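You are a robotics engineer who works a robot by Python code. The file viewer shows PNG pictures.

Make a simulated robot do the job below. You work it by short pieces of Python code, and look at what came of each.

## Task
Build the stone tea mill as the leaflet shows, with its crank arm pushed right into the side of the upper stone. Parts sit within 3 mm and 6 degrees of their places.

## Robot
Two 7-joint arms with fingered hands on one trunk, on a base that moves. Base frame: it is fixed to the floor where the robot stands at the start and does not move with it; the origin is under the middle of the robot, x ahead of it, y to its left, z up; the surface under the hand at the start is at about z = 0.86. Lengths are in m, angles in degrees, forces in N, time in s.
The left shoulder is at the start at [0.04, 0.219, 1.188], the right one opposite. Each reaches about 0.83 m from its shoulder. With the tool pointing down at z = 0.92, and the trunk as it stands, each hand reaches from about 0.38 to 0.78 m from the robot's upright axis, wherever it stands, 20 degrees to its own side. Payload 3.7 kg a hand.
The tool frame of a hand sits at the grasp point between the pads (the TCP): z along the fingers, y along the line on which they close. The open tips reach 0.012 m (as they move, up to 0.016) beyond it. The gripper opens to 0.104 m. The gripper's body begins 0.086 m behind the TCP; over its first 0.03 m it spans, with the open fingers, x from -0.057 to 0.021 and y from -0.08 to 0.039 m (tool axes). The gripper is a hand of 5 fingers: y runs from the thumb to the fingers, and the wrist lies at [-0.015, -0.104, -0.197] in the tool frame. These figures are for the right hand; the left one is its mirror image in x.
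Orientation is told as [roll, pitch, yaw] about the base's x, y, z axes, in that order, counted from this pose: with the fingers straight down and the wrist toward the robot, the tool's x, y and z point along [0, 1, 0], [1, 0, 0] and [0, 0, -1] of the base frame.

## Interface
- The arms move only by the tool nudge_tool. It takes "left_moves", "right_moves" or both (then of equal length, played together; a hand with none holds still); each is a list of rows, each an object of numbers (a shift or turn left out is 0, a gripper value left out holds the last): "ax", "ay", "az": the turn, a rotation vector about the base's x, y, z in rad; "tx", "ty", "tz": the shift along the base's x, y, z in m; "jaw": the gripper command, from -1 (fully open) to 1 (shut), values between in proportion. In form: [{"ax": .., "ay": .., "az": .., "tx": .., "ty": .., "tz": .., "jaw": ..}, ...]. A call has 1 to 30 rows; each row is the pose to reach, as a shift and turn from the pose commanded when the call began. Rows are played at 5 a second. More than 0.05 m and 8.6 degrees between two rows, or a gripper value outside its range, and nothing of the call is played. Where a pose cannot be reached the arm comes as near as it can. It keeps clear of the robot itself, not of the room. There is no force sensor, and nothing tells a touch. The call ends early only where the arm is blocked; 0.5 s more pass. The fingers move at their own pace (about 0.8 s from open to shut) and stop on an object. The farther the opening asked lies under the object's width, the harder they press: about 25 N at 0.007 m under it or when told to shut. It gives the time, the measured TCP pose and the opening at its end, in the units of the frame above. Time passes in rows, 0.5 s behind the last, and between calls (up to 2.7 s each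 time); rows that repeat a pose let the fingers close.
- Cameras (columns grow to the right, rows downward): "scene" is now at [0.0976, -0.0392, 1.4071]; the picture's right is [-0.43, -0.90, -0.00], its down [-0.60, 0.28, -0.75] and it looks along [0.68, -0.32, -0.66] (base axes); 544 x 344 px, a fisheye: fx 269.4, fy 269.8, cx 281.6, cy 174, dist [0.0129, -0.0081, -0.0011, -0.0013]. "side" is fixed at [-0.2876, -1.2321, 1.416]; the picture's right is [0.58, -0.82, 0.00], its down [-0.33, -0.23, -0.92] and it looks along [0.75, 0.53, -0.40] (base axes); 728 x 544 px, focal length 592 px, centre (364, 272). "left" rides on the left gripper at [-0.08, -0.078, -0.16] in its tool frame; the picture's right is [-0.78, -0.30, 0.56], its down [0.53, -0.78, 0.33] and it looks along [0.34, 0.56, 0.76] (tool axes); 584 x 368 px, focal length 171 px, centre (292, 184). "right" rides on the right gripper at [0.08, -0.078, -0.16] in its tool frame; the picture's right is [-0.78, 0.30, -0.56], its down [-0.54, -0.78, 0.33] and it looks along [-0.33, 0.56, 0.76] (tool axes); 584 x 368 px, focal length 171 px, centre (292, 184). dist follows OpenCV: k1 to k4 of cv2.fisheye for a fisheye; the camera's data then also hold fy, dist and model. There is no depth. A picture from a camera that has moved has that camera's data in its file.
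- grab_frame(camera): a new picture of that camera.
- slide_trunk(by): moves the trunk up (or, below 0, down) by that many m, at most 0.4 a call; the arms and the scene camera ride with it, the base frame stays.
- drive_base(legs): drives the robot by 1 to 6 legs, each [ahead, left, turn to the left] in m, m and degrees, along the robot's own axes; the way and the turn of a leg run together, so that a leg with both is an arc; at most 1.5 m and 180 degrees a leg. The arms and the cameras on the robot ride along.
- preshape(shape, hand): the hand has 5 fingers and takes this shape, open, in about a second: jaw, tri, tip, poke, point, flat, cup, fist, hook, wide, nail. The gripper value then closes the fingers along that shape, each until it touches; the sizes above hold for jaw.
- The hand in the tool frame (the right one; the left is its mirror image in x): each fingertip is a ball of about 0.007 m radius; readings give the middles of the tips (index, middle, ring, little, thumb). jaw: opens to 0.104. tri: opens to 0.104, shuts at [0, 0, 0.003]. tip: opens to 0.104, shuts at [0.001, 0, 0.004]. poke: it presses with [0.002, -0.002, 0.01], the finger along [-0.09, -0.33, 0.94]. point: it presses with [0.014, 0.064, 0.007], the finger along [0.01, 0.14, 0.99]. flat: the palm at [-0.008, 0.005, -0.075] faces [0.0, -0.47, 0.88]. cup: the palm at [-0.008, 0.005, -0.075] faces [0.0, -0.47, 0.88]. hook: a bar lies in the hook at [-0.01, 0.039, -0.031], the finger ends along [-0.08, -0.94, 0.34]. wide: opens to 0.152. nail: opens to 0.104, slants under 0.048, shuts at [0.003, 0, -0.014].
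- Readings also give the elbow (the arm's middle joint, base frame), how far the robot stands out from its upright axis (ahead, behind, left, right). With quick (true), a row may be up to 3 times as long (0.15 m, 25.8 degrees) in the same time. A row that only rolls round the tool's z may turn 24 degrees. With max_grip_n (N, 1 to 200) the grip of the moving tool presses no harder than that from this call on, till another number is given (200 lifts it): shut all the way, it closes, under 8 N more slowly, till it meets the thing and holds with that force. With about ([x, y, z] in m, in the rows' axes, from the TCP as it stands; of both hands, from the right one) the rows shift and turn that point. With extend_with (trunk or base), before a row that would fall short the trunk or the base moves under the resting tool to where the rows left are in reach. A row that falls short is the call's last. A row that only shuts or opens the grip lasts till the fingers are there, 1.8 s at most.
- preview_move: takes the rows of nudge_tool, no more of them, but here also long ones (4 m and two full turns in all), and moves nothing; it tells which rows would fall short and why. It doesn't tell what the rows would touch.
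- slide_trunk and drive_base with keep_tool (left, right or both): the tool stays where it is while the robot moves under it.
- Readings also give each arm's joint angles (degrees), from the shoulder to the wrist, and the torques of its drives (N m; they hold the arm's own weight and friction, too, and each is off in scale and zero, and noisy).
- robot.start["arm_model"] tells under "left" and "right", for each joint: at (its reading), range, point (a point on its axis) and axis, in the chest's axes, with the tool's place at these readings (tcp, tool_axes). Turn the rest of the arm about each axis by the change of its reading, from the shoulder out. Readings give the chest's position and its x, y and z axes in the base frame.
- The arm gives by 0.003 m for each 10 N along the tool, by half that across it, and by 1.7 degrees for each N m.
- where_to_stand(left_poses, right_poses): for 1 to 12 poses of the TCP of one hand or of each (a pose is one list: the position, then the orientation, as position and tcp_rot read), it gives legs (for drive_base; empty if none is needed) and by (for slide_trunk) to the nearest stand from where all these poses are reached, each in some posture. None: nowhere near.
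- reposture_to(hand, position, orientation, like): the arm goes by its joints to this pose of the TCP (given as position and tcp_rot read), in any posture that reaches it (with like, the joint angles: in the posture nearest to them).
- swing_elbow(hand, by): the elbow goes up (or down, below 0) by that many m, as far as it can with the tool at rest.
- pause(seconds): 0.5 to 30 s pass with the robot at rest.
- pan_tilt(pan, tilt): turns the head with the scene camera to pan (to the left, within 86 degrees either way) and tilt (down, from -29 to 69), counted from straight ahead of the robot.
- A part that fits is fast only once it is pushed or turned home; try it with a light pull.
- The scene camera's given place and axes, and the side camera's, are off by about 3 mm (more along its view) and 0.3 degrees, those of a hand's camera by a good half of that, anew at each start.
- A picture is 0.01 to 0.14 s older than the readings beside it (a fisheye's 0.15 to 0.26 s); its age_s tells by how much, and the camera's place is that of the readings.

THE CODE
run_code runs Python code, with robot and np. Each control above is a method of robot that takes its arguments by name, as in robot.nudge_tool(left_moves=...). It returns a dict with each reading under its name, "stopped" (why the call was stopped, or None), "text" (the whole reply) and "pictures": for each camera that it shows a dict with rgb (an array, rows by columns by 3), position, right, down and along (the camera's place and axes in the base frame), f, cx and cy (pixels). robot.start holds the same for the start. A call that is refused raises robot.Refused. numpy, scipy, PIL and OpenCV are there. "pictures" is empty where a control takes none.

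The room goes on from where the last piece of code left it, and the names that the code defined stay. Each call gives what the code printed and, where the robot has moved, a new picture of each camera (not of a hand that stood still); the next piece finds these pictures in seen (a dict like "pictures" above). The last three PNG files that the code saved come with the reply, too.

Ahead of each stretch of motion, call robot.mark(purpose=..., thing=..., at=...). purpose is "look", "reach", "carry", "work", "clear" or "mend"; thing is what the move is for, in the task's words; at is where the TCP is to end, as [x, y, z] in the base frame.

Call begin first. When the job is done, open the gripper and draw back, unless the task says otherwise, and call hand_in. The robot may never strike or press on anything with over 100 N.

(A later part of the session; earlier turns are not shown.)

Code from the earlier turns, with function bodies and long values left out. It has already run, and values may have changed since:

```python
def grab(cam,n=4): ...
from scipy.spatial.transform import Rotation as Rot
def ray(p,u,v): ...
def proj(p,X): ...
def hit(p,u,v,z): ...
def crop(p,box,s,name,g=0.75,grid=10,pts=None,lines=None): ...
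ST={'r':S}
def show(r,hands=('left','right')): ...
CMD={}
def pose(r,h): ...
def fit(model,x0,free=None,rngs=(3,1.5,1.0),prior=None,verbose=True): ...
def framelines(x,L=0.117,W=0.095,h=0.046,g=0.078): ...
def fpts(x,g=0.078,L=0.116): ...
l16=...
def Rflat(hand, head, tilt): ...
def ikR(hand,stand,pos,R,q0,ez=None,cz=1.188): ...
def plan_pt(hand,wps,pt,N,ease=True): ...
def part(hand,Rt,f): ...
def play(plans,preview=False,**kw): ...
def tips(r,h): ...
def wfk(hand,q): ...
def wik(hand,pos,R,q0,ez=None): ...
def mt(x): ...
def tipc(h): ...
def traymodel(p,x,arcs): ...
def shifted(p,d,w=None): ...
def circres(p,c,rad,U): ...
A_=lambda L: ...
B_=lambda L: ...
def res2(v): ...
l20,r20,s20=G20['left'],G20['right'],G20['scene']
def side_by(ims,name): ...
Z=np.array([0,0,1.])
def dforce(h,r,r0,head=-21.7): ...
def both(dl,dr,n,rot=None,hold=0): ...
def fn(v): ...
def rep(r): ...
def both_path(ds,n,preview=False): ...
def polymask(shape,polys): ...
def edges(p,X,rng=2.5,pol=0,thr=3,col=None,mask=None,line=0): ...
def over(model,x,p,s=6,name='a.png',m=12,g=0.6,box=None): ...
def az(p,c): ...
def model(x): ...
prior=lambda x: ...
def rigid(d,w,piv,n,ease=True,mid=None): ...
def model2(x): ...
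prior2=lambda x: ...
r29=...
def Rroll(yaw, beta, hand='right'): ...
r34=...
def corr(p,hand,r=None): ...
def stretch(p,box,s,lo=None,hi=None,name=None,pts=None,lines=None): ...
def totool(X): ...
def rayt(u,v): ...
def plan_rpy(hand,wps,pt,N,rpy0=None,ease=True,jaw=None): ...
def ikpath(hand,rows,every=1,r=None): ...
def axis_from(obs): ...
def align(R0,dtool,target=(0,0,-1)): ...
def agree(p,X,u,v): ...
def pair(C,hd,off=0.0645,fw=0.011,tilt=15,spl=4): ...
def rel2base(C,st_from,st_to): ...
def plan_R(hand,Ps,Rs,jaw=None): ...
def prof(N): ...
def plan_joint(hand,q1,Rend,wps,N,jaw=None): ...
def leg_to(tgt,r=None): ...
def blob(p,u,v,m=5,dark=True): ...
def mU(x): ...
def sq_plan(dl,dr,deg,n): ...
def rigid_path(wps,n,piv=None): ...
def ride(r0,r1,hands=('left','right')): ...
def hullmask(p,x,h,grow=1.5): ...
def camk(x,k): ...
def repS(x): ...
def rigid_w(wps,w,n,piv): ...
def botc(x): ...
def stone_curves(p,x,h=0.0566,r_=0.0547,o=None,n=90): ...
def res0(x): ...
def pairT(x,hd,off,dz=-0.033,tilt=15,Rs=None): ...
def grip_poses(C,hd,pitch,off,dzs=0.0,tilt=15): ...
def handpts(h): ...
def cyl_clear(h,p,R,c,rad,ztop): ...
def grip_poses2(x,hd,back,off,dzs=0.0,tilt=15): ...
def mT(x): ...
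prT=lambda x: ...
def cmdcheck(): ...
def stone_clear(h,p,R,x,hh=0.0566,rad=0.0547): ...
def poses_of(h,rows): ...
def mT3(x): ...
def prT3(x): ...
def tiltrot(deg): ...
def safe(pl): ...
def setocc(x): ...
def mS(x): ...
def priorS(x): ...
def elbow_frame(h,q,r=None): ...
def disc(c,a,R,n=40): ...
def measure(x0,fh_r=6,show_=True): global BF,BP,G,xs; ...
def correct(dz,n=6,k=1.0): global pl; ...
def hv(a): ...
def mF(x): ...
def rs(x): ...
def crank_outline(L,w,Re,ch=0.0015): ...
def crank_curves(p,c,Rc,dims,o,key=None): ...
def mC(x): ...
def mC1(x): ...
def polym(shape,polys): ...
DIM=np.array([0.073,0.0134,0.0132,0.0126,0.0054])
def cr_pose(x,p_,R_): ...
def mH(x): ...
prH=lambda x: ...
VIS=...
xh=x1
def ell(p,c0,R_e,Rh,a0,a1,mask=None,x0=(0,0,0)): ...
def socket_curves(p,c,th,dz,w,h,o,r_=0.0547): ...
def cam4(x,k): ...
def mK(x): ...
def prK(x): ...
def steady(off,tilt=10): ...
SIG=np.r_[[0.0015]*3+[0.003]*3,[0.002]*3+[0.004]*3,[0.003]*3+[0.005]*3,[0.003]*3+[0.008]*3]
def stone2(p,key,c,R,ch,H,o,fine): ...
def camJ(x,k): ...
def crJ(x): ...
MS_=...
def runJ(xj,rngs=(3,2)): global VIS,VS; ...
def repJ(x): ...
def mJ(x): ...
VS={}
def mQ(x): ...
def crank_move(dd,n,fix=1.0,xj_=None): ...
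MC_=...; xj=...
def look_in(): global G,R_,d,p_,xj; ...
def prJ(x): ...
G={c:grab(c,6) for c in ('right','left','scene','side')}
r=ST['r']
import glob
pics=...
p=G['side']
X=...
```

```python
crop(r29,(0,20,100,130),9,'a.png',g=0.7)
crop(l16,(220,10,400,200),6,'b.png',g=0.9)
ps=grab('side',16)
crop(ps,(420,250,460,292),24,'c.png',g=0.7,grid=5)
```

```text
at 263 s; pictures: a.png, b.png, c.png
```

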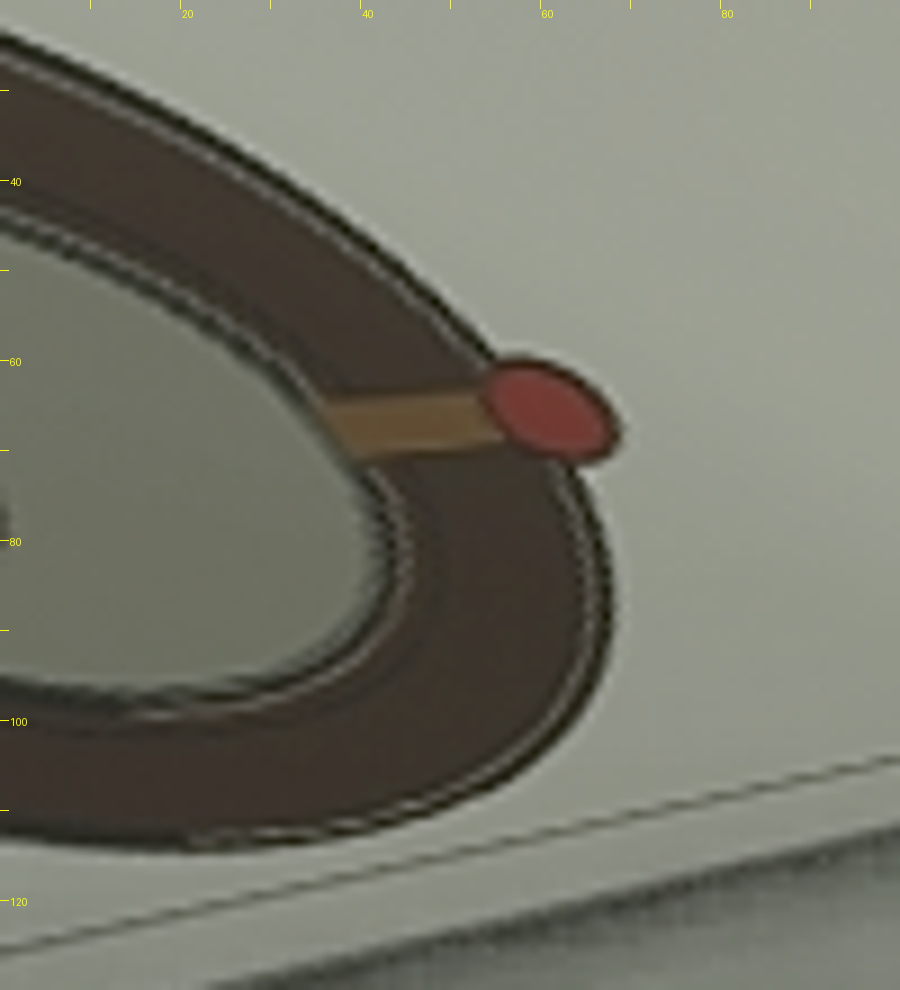

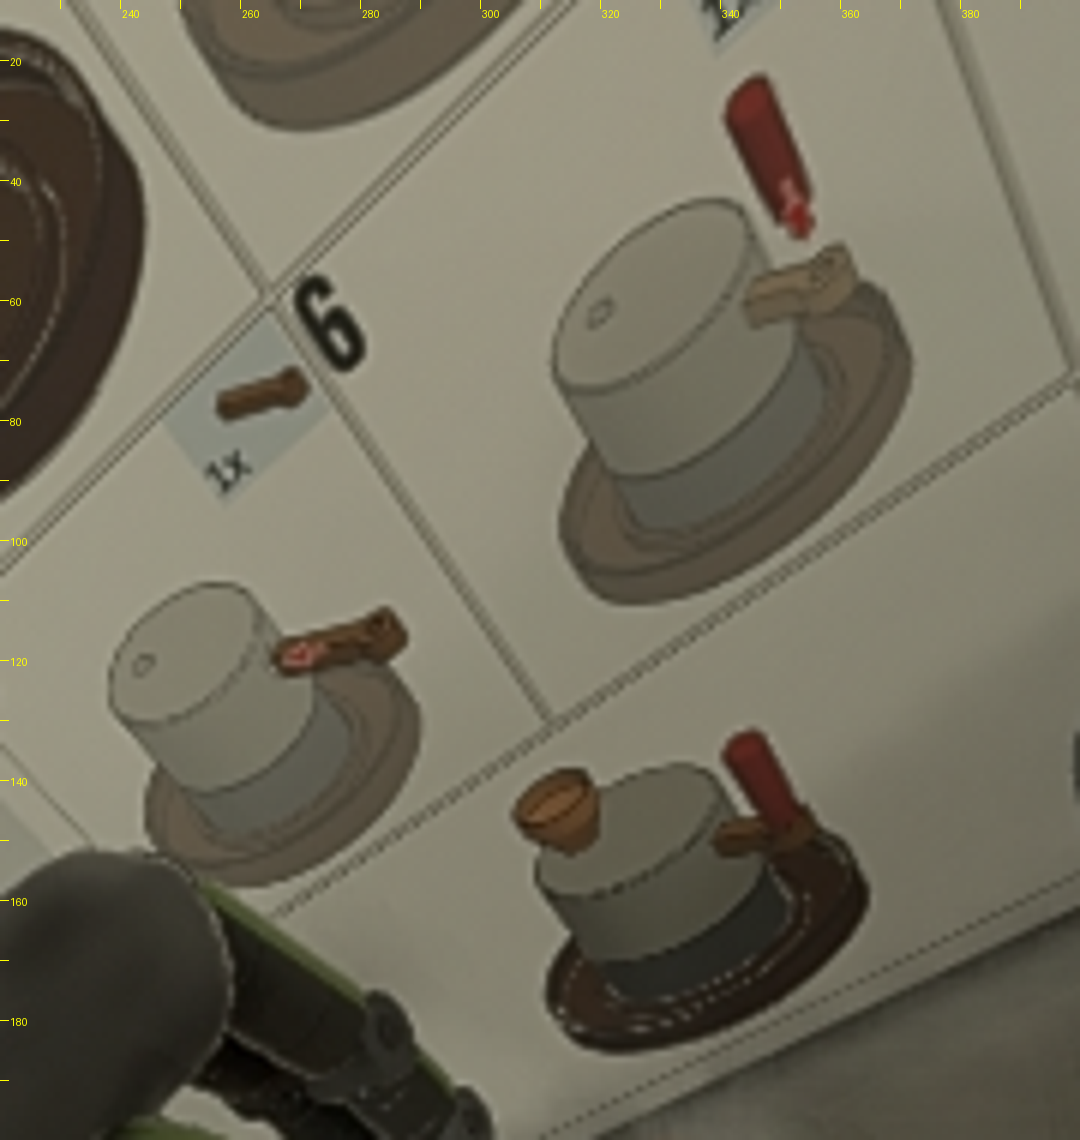

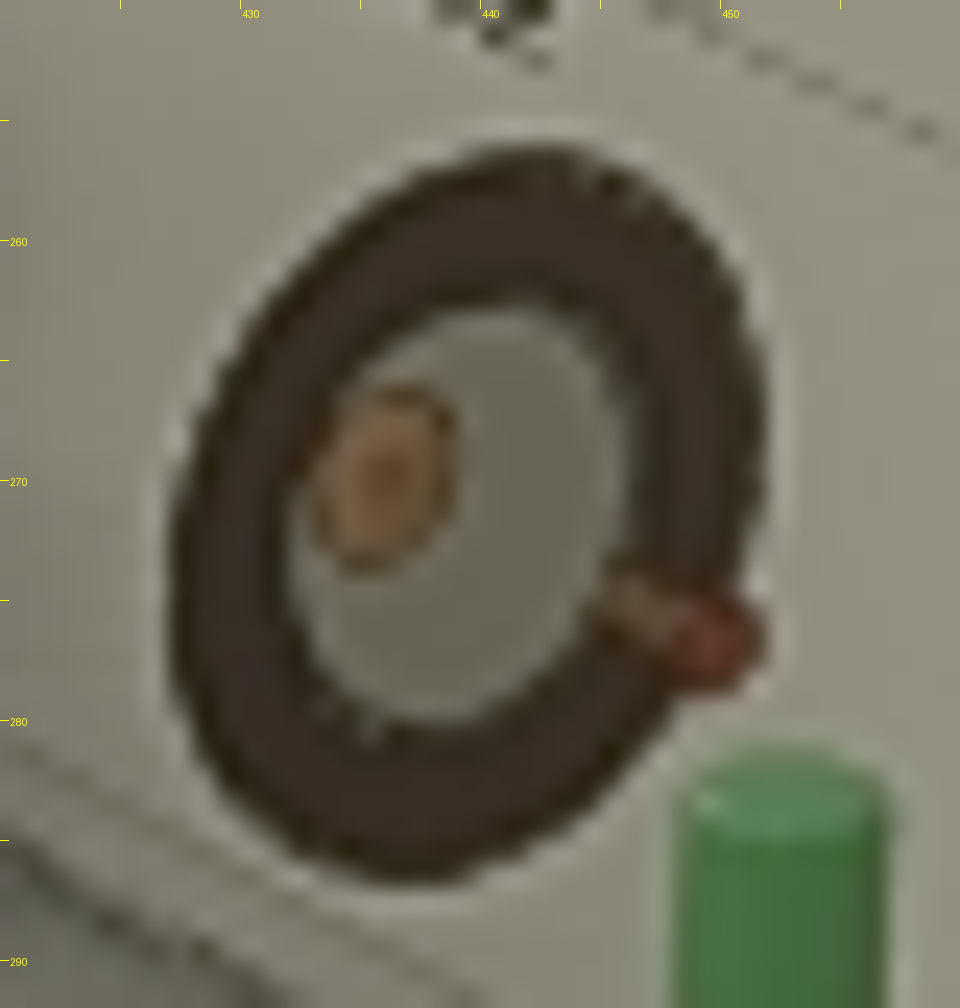

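```python
cmdcheck()
p0,R0=CMD['right']
eye=p0+R0@xh[:3]; print('eye',eye.round(4))
tipmid=np.array([0,-0.0009,0.0035])
tgt=eye+Z*0.0005
pl=plan_pt('right',[(tgt,None,1)],tipmid,4)
print(pl[0])
rows=[{'jaw':0.35}]+[dict(r_,jaw=0.35) for r_ in pl[0]]
PL={'right':(rows,pl[1])}
print(pl[1][0], safe(PL))
```

```text
every row is in reach
left fingertips at the last pose, as now bent (base frame): [[0.79, -0.032, 0.958], [0.774, -0.015, 0.947], [0.762, 0.003, 0.957], [0.753, 0.024, 0.981], [0.814, -0.049, 1.002]]
right fingertips at the last pose, as now bent (base frame): [[0.667, -0.088, 0.956], [0.653, -0.099, 0.96], [0.637, -0.089, 1.03], [0.627, -0.095, 1.036], [0.646, -0.074, 0.958]]
left mine [[0.79, -0.031, 0.959], [0.774, -0.016, 0.947], [0.763, 0.003, 0.958], [0.753, 0.023, 0.981], [0.815, -0.05, 1.002]]
right mine [[0.668, -0.087, 0.956], [0.654, -0.099, 0.958], [0.637, -0.089, 1.029], [0.628, -0.094, 1.035], [0.646, -0.073, 0.957]]
eye [ 0.629  -0.101   0.9556]
right max step 0.008 0.0
[{'tx': -0.006153938718407415, 'ty': -0.0043585095998601164, 'tz': -0.00020519699107013345, 'ax': 0.0, 'ay': 0.0, 'az': 0.0}, {'tx': -0.01230787743681494, 'ty': -0.008717019199720219, 'tz': -0.0004103939821402669, 'ax': 0.0, 'ay': 0.0, 'az': 0.0}, {'tx': -0.018461816155222355, 'ty': -0.013075528799580322, 'tz': -0.0006155909732105114, 'ax': 0.0, 'ay': 0.0, 'az': 0.0}, {'tx': -0.02461575487362977, 'ty': -0.017434038399440438, 'tz': -0.0008207879642806448, 'ax': 0.0, 'ay': 0.0, 'az': 0.0}]
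every row is in reach | mismatch 0.0016
[ 0.6298 -0.1014  0.9596] True
at 263 s; pictures: scene, side
```

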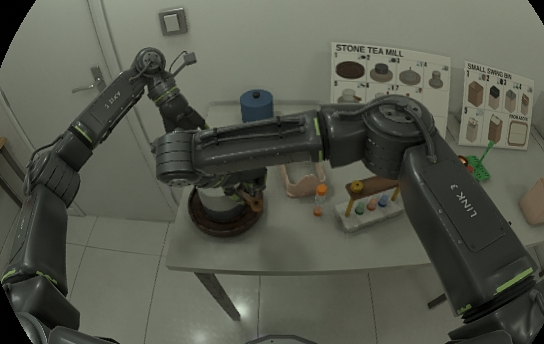

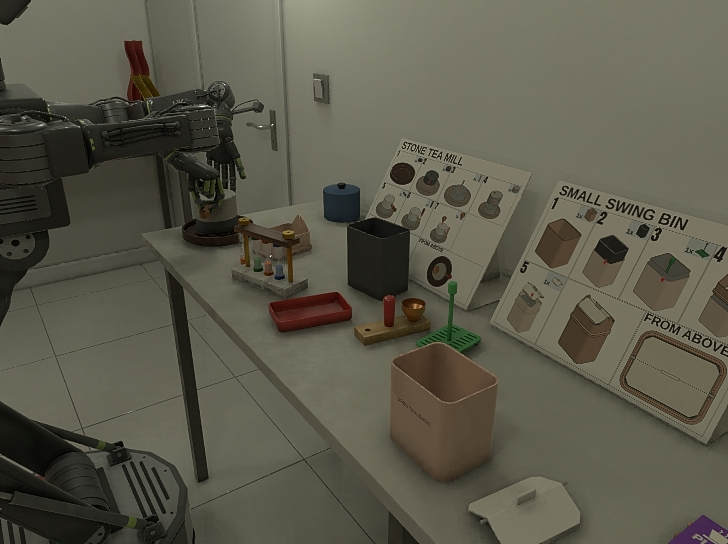

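```python
tgt=eye-Z*0.001
pl=plan_pt('right',[(tgt,None,1)],tipmid,3)
rows=[{'jaw':0.35}]+[dict(r_,jaw=0.35) for r_ in pl[0]]
PL={'right':(rows,pl[1])}
robot.mark(purpose='reach',thing='crank arm (its eye, to push it right in)',at=[float(v) for v in pl[1][0]])
if safe(PL): r=play(PL)
print(r['right_fingertips'])
G={'right':corr(grab('right',8),'right'),'side':grab('side',8),'left':grab('left',8),'scene':grab('scene',6)}
side_by([crop(G['right'],(230,150,330,270),8,None,g=0.7),crop(G['left'],(250,140,350,260),8,None,g=0.6)],'a.png')
side_by([crop(G['side'],(180,180,240,230),14,None,g=0.6),crop(G['scene'],(220,170,290,228),12,None,g=0.6)],'b.png')
```

```text
right max step 0.01 0.0
every row is in reach | mismatch 0.0012
right err [-1.5  0.1 -2.5] [ -7.17   2.18 -54.61]
t 264.8 stopped None base [0.2177, -0.0016, -20.8] chest [0.2214, -0.0001, 1.2016]
right [0.6283, -0.1013, 0.9556] [-7.1, -1.3, -54.6] gap 0.0334 q [89.6, -5.2, -98.6, 93.0, 63.9, -111.5, 126.7] el [0.4855, -0.2885, 1.1976] tq [13.45, 2.12, 5.49, 0.0, -0.5, -0.62, 0.13]
[[0.0092, 0.0238, 0.0038], [-0.0088, 0.0239, 0.0035], [-0.0247, -0.0074, -0.0555], [-0.0362, -0.0073, -0.0624], [-0.001, -0.0245, 0.0025]]
at 265 s; pictures: scene, right, side, a.png, b.png
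```

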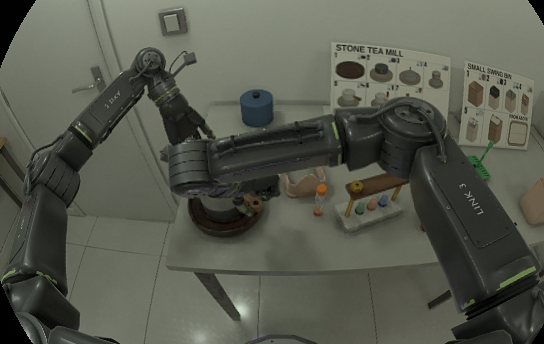

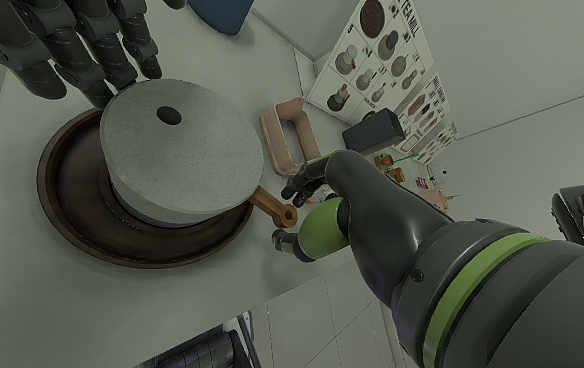

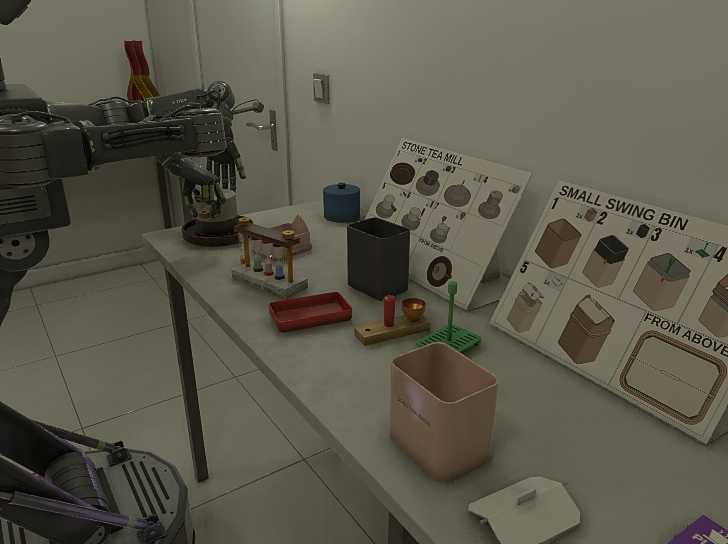

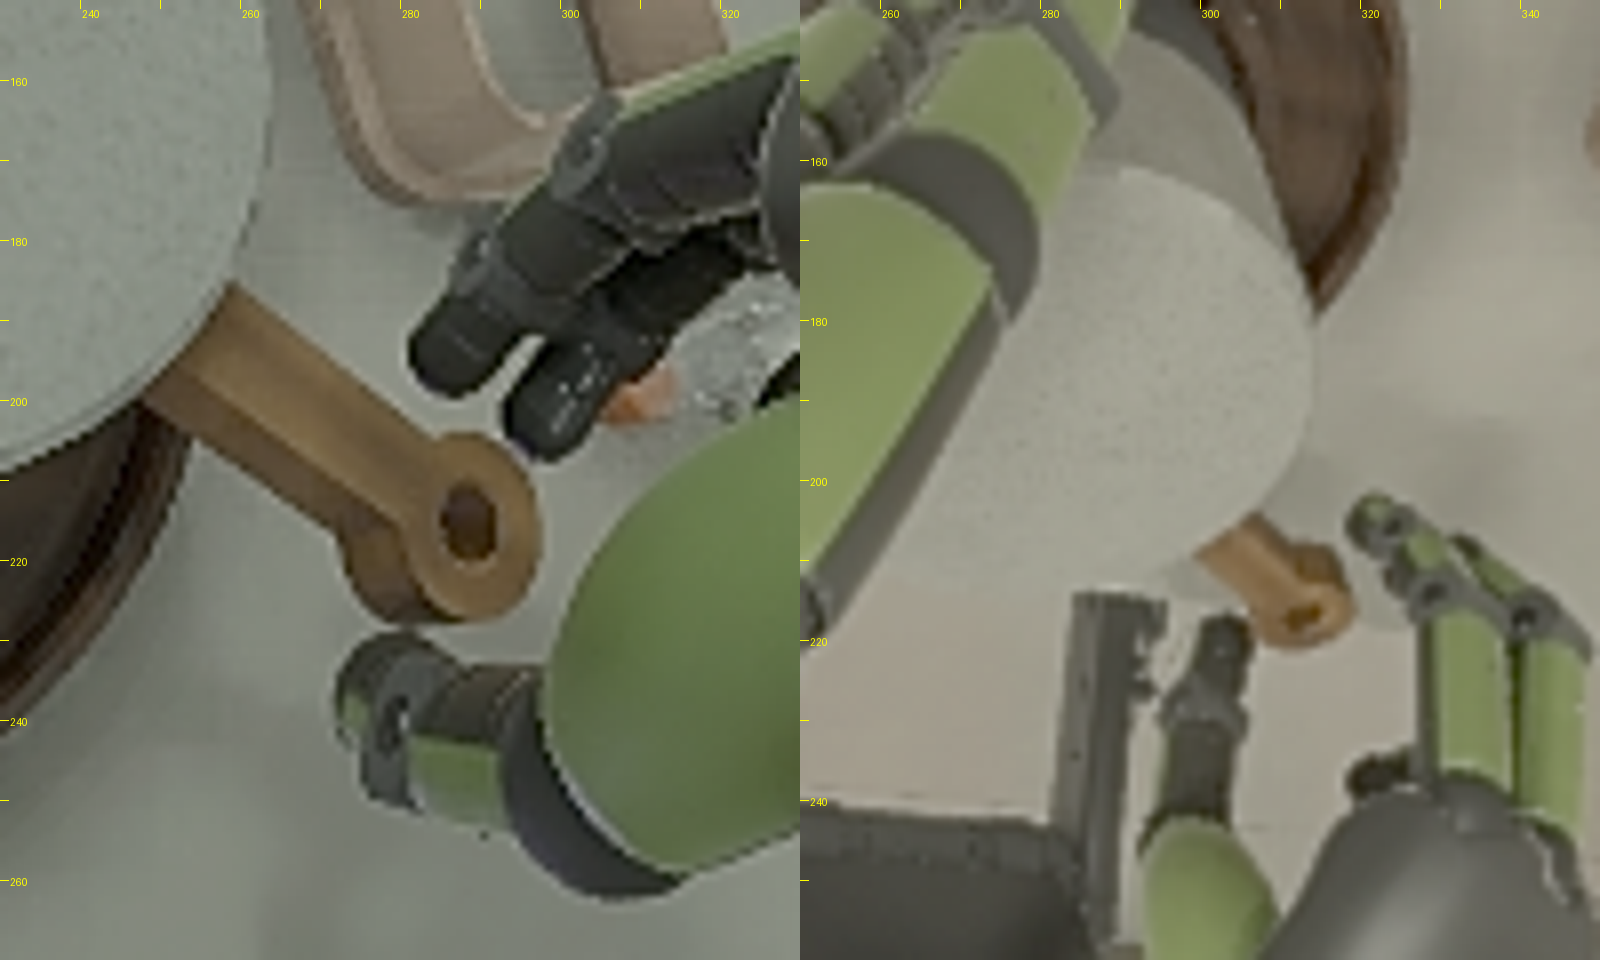

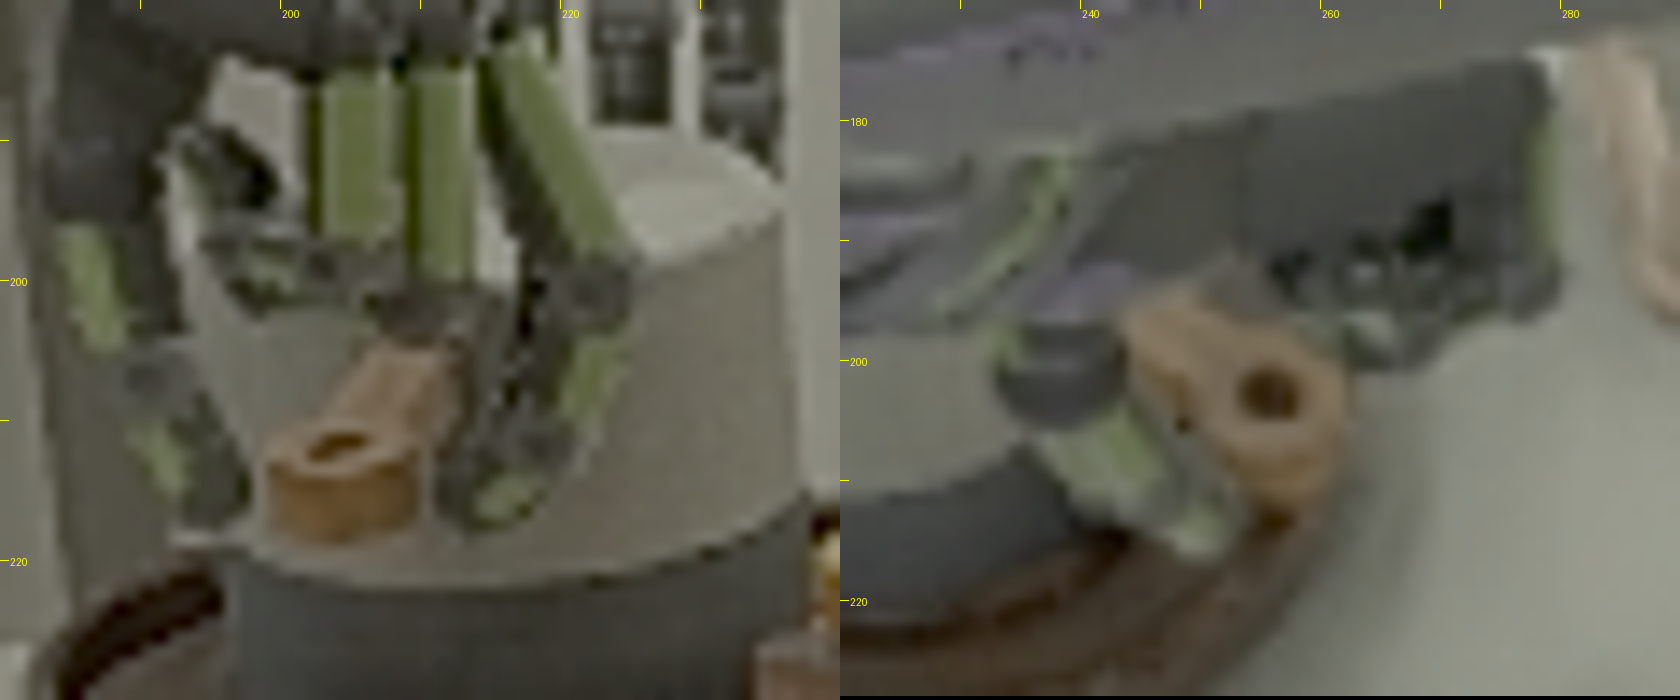

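```python
_look_prJ=prJ
def prF(x):
    return np.r_[x[16:40]/SIG*0.7,(x[3]-0.0547)/0.0003,(x[5]-0.0566)/0.001,(x[14]-0.0132)/0.0003,(x[15]-0.0132)/0.0003,(x[4]-0.002)/0.00003,(x[11]-x[7])/3,x[12]/4,x[13]/4,
                 ((lambda c,Rc:((c+Rc[:,0]*(np.linalg.norm((c-x[:3])[:2])-0.0543+0.005)-(x[:3]+0.0493*hv(x[7]+180)-Z*0.0178))@np.c_[hv(x[7]+90),Z])/0.0005)(*crJ(x)))]
def runF(x,rngs=(3,2)):
    global VIS,VS
    VIS={};VS={}; x=fit(mJ,x,None,rngs=rngs,prior=prF,verbose=False); VIS={};VS={}; x=fit(mJ,x,None,rngs=(1.2,1.0),prior=prF,verbose=False); return x
x0=xj.copy()
MC_['right']=hullmask(G['right'],np.r_[x0[:3],0,0],0.0,2.5)
MC_['left']=hullmask(G['left'],np.r_[x0[:3],0,0],0.0,2.5)|polym((368,584),[[(296,215),(307,215),(307,240),(296,240)]])
MC_['side']=polym((544,728),[[(190,190),(230,190),(230,220),(210.5,220),(210.5,208),(190,208)]])
MS_['side']=polym((544,728),[[(150,150),(260,150),(260,187),(226,187),(226,215),(214,219),(150,219)]])
MS_['right']=polym((368,584),[[(0,0),(175,0),(175,80),(110,115),(0,115)]])
xf=runF(x0); d=repJ(xf)
print('eye',xf[8:11].round(4),'r',np.linalg.norm((xf[8:11]-xf[:3])[:2]).round(4))
cm=camJ(xf,0); p_,R_=pose(r,'right'); eyeT=(xf[8:11]-cm['position']+G['right']['position']-p_)@R_; print('eye in tool',eyeT.round(4))
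over(mJ,xf,G['right'],5,'a.png',m=6); over(mJ,xf,G['left'],8,'b.png',m=6)
```

```text
stone [ 0.7148 -0.0366  0.9715  0.0548  0.002   0.0578  0.0269 29.7677] w,t [0.0133 0.0133] 
tip-socket (in,left,up) mm [22.9 -2.2  1.2] yaw err 4.3 pitch(down+) -3.0 roll 1.2 
cam [ 0.0002 -0.0002  0.0004  0.0377  0.0003  0.     -0.0031  0.0001 -0.0008  0.004  -0.0001 -0.0131  0.0016  0.0005 -0.     -0.001   0.005   0.0003
  0.      0.      0.      0.      0.      0.    ]
eye [ 0.6282 -0.095   0.9509] r 0.1044
eye in tool [-0.0016 -0.0067  0.0045]
at 265 s; pictures: a.png, b.png
```

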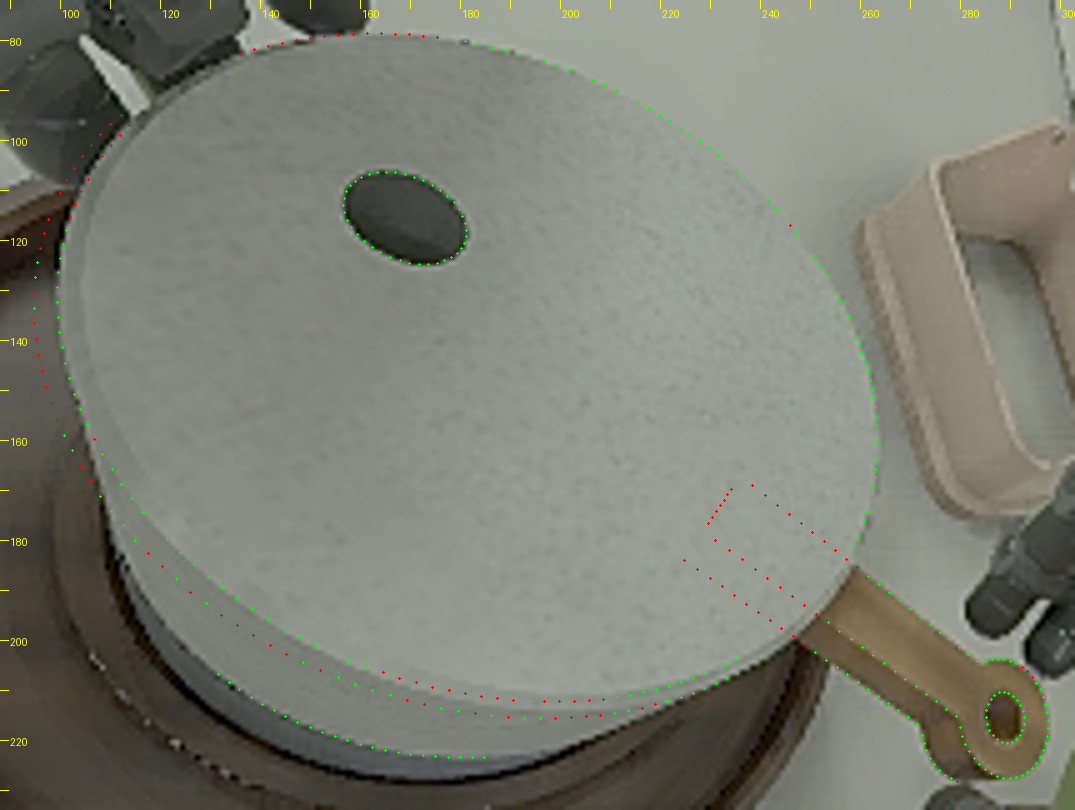

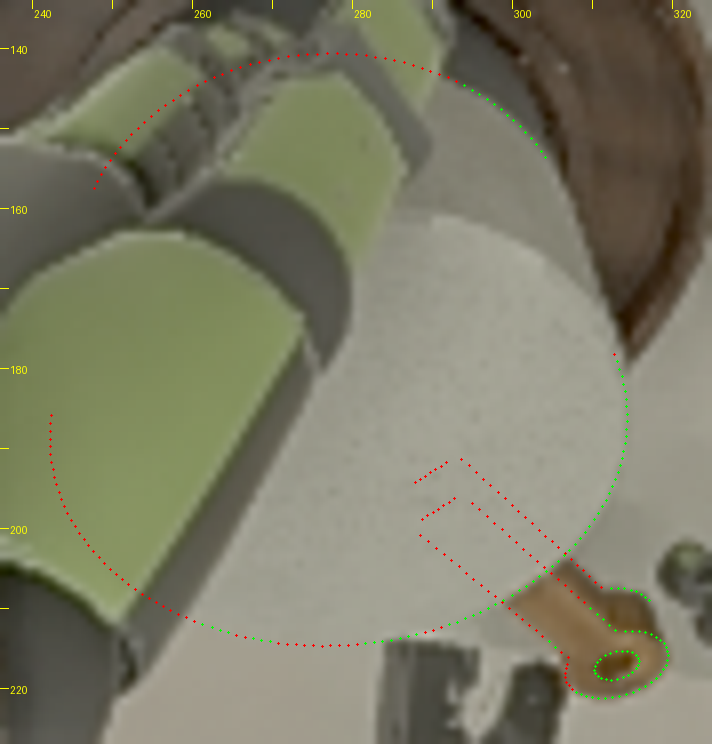

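```python
def start_from_hole(x,pose_guess=None):
    x0=x.copy(); x0[16:22]=0
    fh=hit(G['right'],*blob(G['right'],*proj(G['right'],x0[:3]+0.028*hv(x0[7])),20),x0[2]); dlt=(fh-0.028*hv(x0[7]))[:2]-x0[:2]
    x0[16:18]=-dlt; print('dlt',dlt.round(4)); return x0
x0=start_from_hole(xj); x0[10]-=0.003; x0[12]=-3
xf=runF(x0,(2,1.5)); d=repJ(xf)
print('eye',xf[8:11].round(4),'r',np.linalg.norm((xf[8:11]-xf[:3])[:2]).round(4))
cm=camJ(xf,0); p_,R_=pose(r,'right'); eyeT=(xf[8:11]-cm['position']+G['right']['position']-p_)@R_; print('eye in tool',eyeT.round(4))
over(mJ,x0,G['right'],5,'b.png',m=6);over(mJ,xf,G['right'],5,'a.png',m=6)
```

```text
dlt [-0.001 -0.002]
stone [ 0.7142 -0.0426  0.9739  0.0544  0.002   0.058   0.0277 33.8406] w,t [0.0135 0.0133] 
tip-socket (in,left,up) mm [22.7  0.3  0.8] yaw err 0.7 pitch(down+) -2.7 roll -0.3 
cam [ 0.0002  0.0004 -0.0001 -0.0005  0.0018  0.0006 -0.0035 -0.0037  0.0001 -0.      0.0033 -0.0065  0.0023  0.0002  0.0001 -0.0015  0.0038 -0.0011
  0.      0.      0.      0.      0.      0.    ]
eye [ 0.6278 -0.1013  0.9532] r 0.1045
eye in tool [-0.0001  0.0003  0.0024]
at 265 s; pictures: b.png, a.png
```

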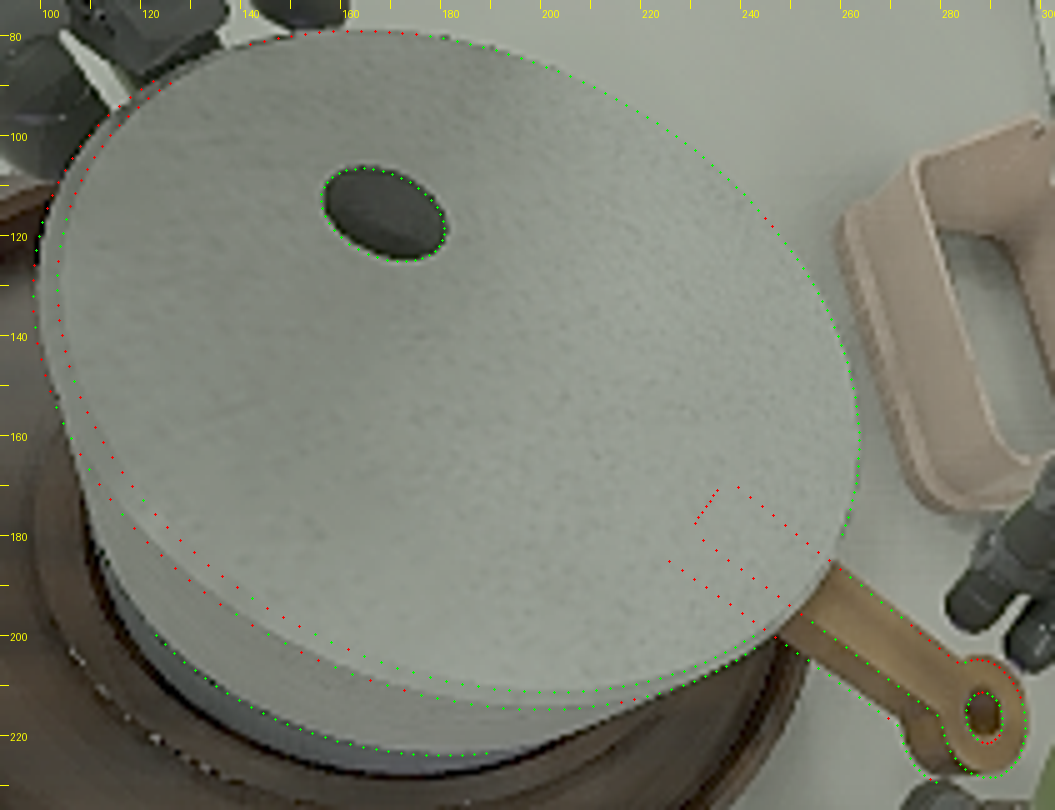

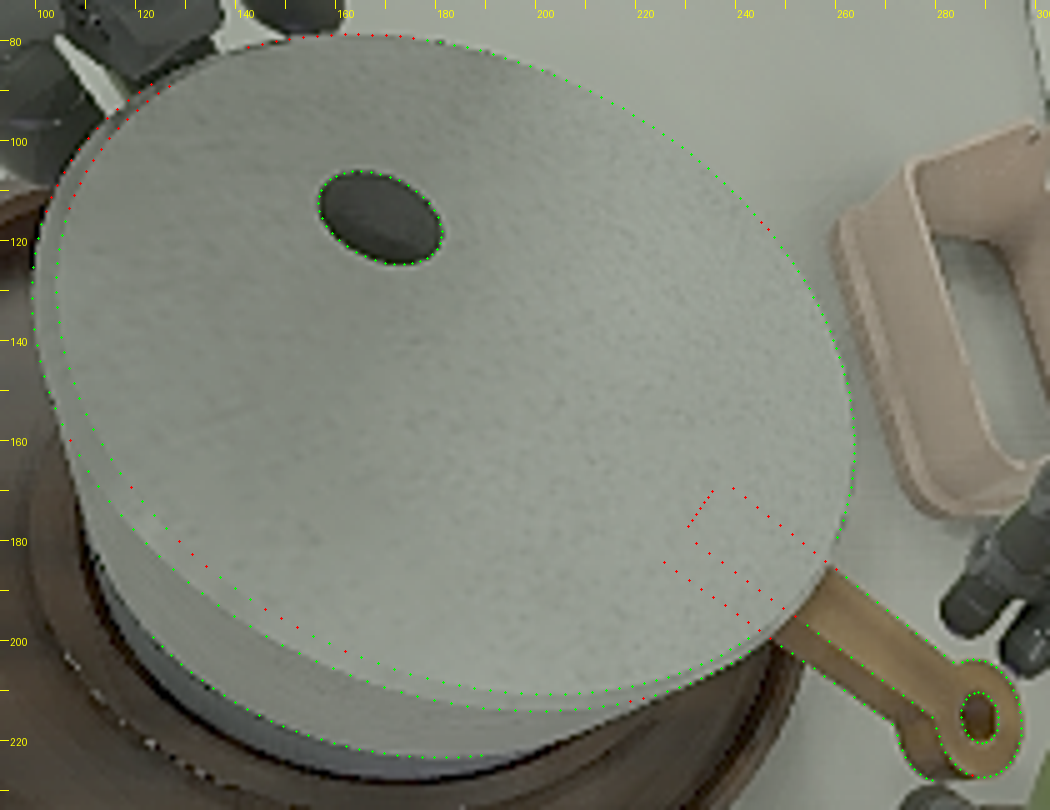

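```python
r_open=r
INV=hv(34.0); LEFTV=hv(124.0)
p0,R0=CMD['right']; e0=p0+R0@eyeT
c,Rc=crJ(xf)
Rw=Rot.from_rotvec(np.radians(2.4)*LEFTV).as_matrix()@Rot.from_euler('z',-0.4,degrees=True).as_matrix()
print('tip dir after',(Rw@Rc[:,0]).round(3))
plR=plan_pt('right',[(e0+0.002*INV+0.0018*Z,Rw@R0,1),(e0+0.0085*INV+0.0024*Z+0.0003*LEFTV,Rw@R0,1.3)],eyeT,4)
pL0,RL0=CMD['left']
plL=plan_pt('left',[(pL0-0.0035*INV,None,1)],np.zeros(3),4)
PL={'right':([{'jaw':1.0}]+[dict(q,jaw=1.0) for q in plR[0]],plR[1]),'left':([{}]+plL[0],plL[1])}
robot.mark(purpose='work',thing='push the crank arm right into the upper stone',at=[float(v) for v in plR[1][0]])
if safe(PL): r=play(PL)
print(r['right_fingertips'],r['left_fingertips'],r_open['left_fingertips'])
print(dforce('right',r,r_open),dforce('left',r,r_open))
def look3():
    global G,xf,d,eyeT2
    G={'right':corr(grab('right',8),'right'),'side':grab('side',8),'left':grab('left',8),'scene':G['scene']}
    side_by([crop(G['right'],(230,150,330,270),8,None,g=0.7),crop(G['left'],(250,140,350,260),8,None,g=0.6)],'a.png')
    crop(G['side'],(180,180,250,250),12,'b.png',g=0.6)
G_prev=G; look3()
```

```text
tip dir after [0.827 0.562 0.005]
right max step 0.003 1.9
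left max step 0.001 0.0
every row is in reach | mismatch 0.0012
right err [-1.7 -2.5  0.9] [ -9.16   1.2  -54.4 ]
left err [-0.5 -0.  -0. ] [-44.42 -31.5  -10.5 ]
t 266.7 stopped None base [0.2177, -0.0017, -20.8] chest [0.2211, -0.0003, 1.2016]
right [0.6351, -0.0989, 0.9614] [-9.7, -1.1, -55.0] gap 0.0175 q [90.0, -7.5, -98.2, 88.3, 65.4, -112.6, 123.6] el [0.4926, -0.2742, 1.1985] tq [14.66, 0.98, 6.42, -0.52, -1.22, -0.17, 0.21]
left [0.7374, -0.0576, 1.0421] [-0.7, 72.0, 36.9] gap 0.0003 q [77.2, 34.8, -64.4, 66.1, -71.8, 102.0, -87.0] el [0.6408, 0.2497, 1.1488] tq [11.34, 0.85, 3.82, 0.81, 1.1, -0.05, -0.18]
[[0.0094, 0.0154, 0.0039], [-0.0097, 0.0135, 0.0041], [-0.0249, -0.0071, -0.062], [-0.0359, -0.0074, -0.0677], [-0.0009, -0.0178, 0.0024]] [[-0.0106, 0.0959, -0.0255], [0.011, 0.1063, -0.0195], [0.0329, 0.099, -0.0248], [0.0549, 0.0755, -0.0358], [-0.0406, 0.057, -0.0465]] [[-0.0106, 0.0959, -0.0255], [0.0112, 0.1061, -0.0186], [0.0325, 0.0966, -0.0245], [0.0549, 0.0755, -0.0358], [-0.0406, 0.057, -0.0465]]
(array([-1.9, -2.8, -1.7]), array([-0.11, -0.29,  0.21, -0.48, -0.02,  0.05,  0.26])) (array([ 1. ,  1.9, -0.1]), array([ 0.24, -1.13,  0.09, -0.24, -0.09,  0.04,  0.05]))
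at 267 s; pictures: scene, right, side, a.png, b.png
```

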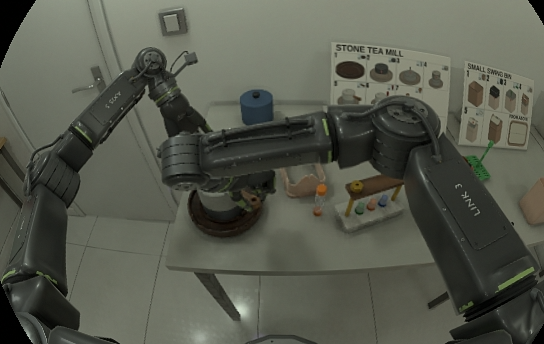

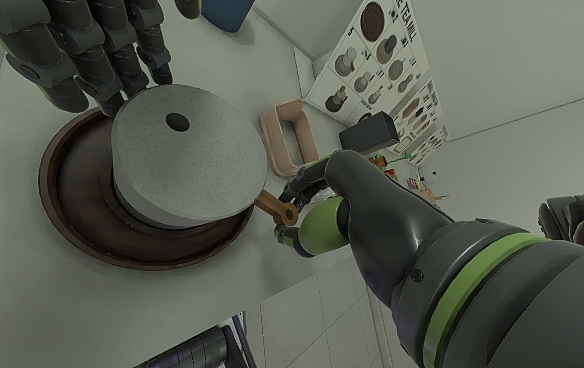

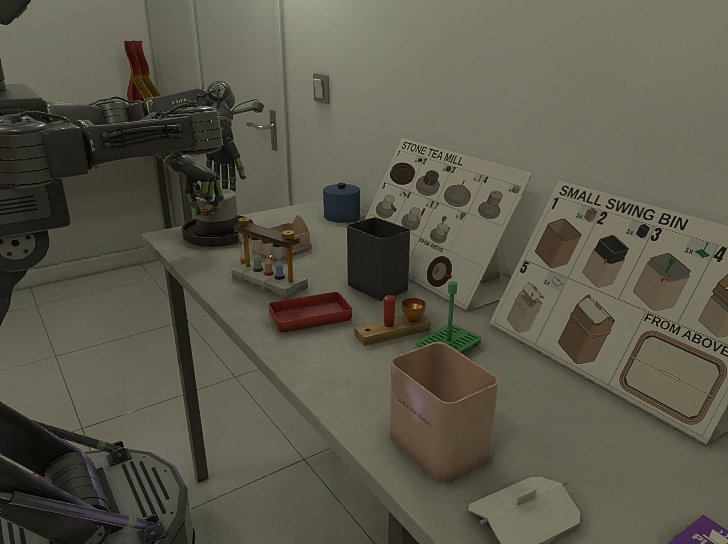

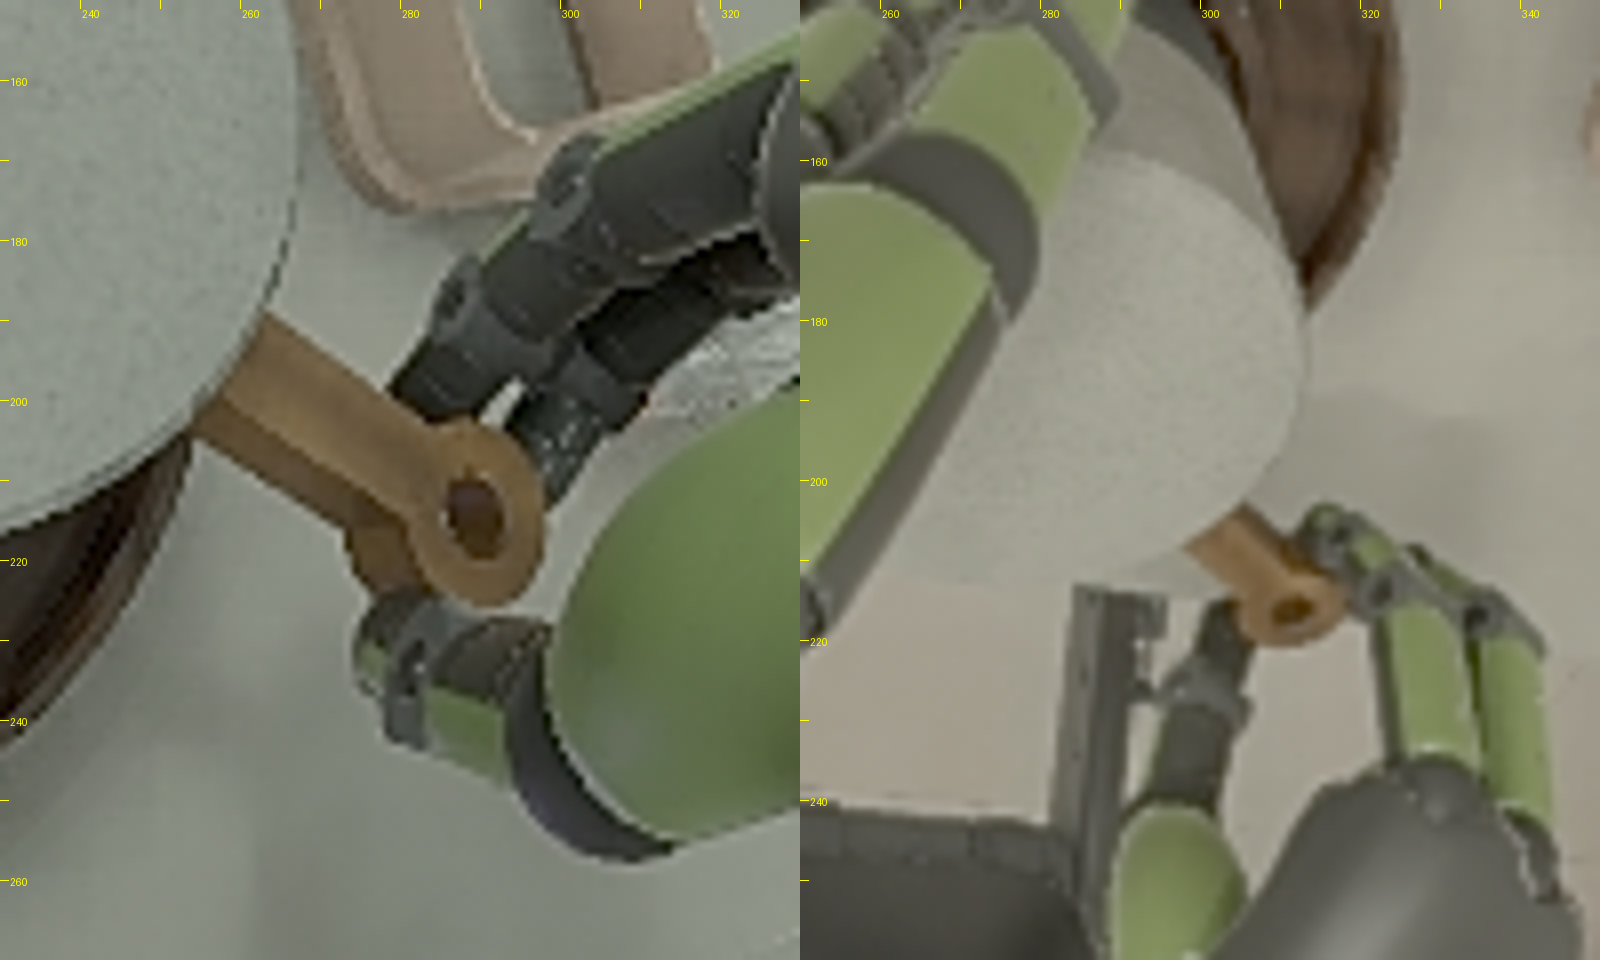

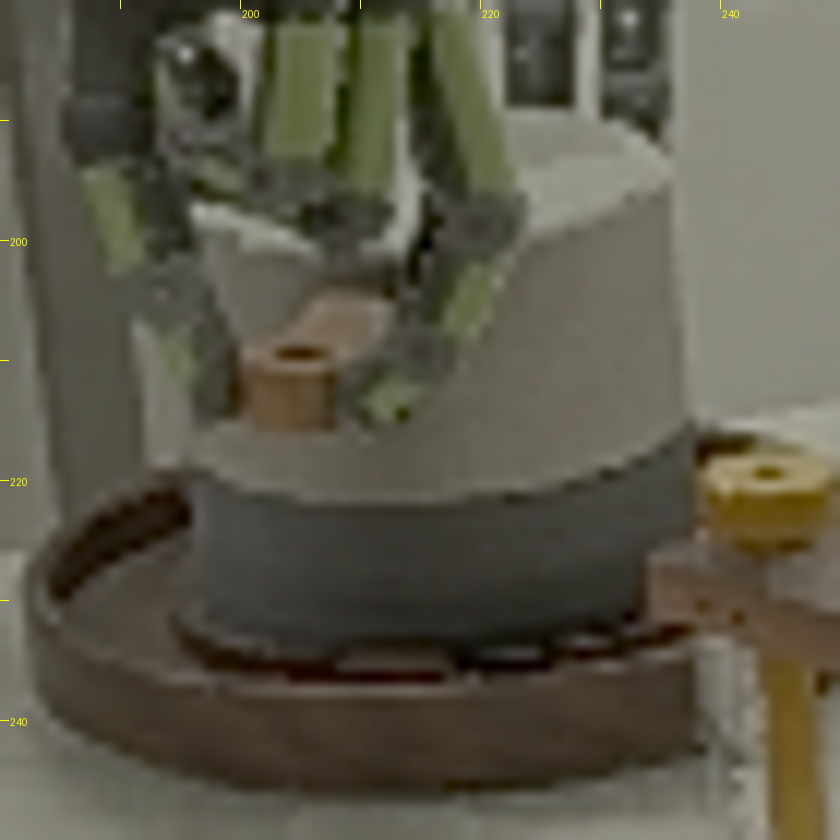

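```python
def fit3(x,dd=(0,0,0),pitch=None):
    global xf,d,eyeT2
    x0=start_from_hole(x); x0[8:11]+=np.array(dd)@np.c_[INV,LEFTV,Z].T
    if pitch is not None: x0[12]=pitch
    # left camera: start from its last offsets
    MC_['right']=hullmask(G['right'],np.r_[x0[:3]-np.r_[x0[16:18],0],0,0],0.0,2.5)|polym((368,584),[[(272,223),(283,223),(288,235),(272,235)]])
    MC_['left']=hullmask(G['left'],np.r_[x0[:3]-x0[22:25],0,0],0.0,2.5)|polym((368,584),[[(296,214),(305,214),(305,240),(296,240)],[(313,200),(325,200),(325,215),(317,213)]])
    MC_['side']=polym((544,728),[[(190,190),(230,190),(230,220),(207.5,220),(207.5,206),(190,206)]])
    xf=runF(x0,(2.5,1.5)); d=repJ(xf)
    print('eye',xf[8:11].round(4),'r',np.linalg.norm((xf[8:11]-xf[:3])[:2]).round(4),'dz',(xf[10]-xf[2]).round(4))
    cm=camJ(xf,0); p_,R_=pose(r,'right'); eyeT2=(xf[8:11]-cm['position']+G['right']['position']-p_)@R_; print('eye in tool',eyeT2.round(4))
    over(mJ,xf,G['right'],5,'a.png',m=6); over(mJ,xf,G['left'],8,'b.png',m=6); over(mJ,xf,G['side'],14,'c.png',m=6)
xf0=xf.copy(); fit3(xf0,(0.006,0,0.005),2)
```

```text
dlt [0.0012 0.0022]
stone [ 0.7157 -0.0406  0.9741  0.0546  0.002   0.0578  0.0277 34.0729] w,t [0.0134 0.0134] 
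tip-socket (in,left,up) mm [27.6  0.3 -0.6] yaw err 1.5 pitch(down+) 2.0 roll -0.5 
cam [ 0.0001  0.0004  0.0001 -0.0018  0.0017  0.0004 -0.0012 -0.0012 -0.0002 -0.0001  0.0003 -0.0036  0.002   0.0002 -0.0001 -0.0016  0.0025 -0.0007
  0.      0.      0.      0.      0.      0.    ]
eye [ 0.6341 -0.0977  0.958 ] r 0.0996 dz -0.0161
eye in tool [-0.0006 -0.001   0.0036]
at 267 s; pictures: a.png, b.png, c.png
```

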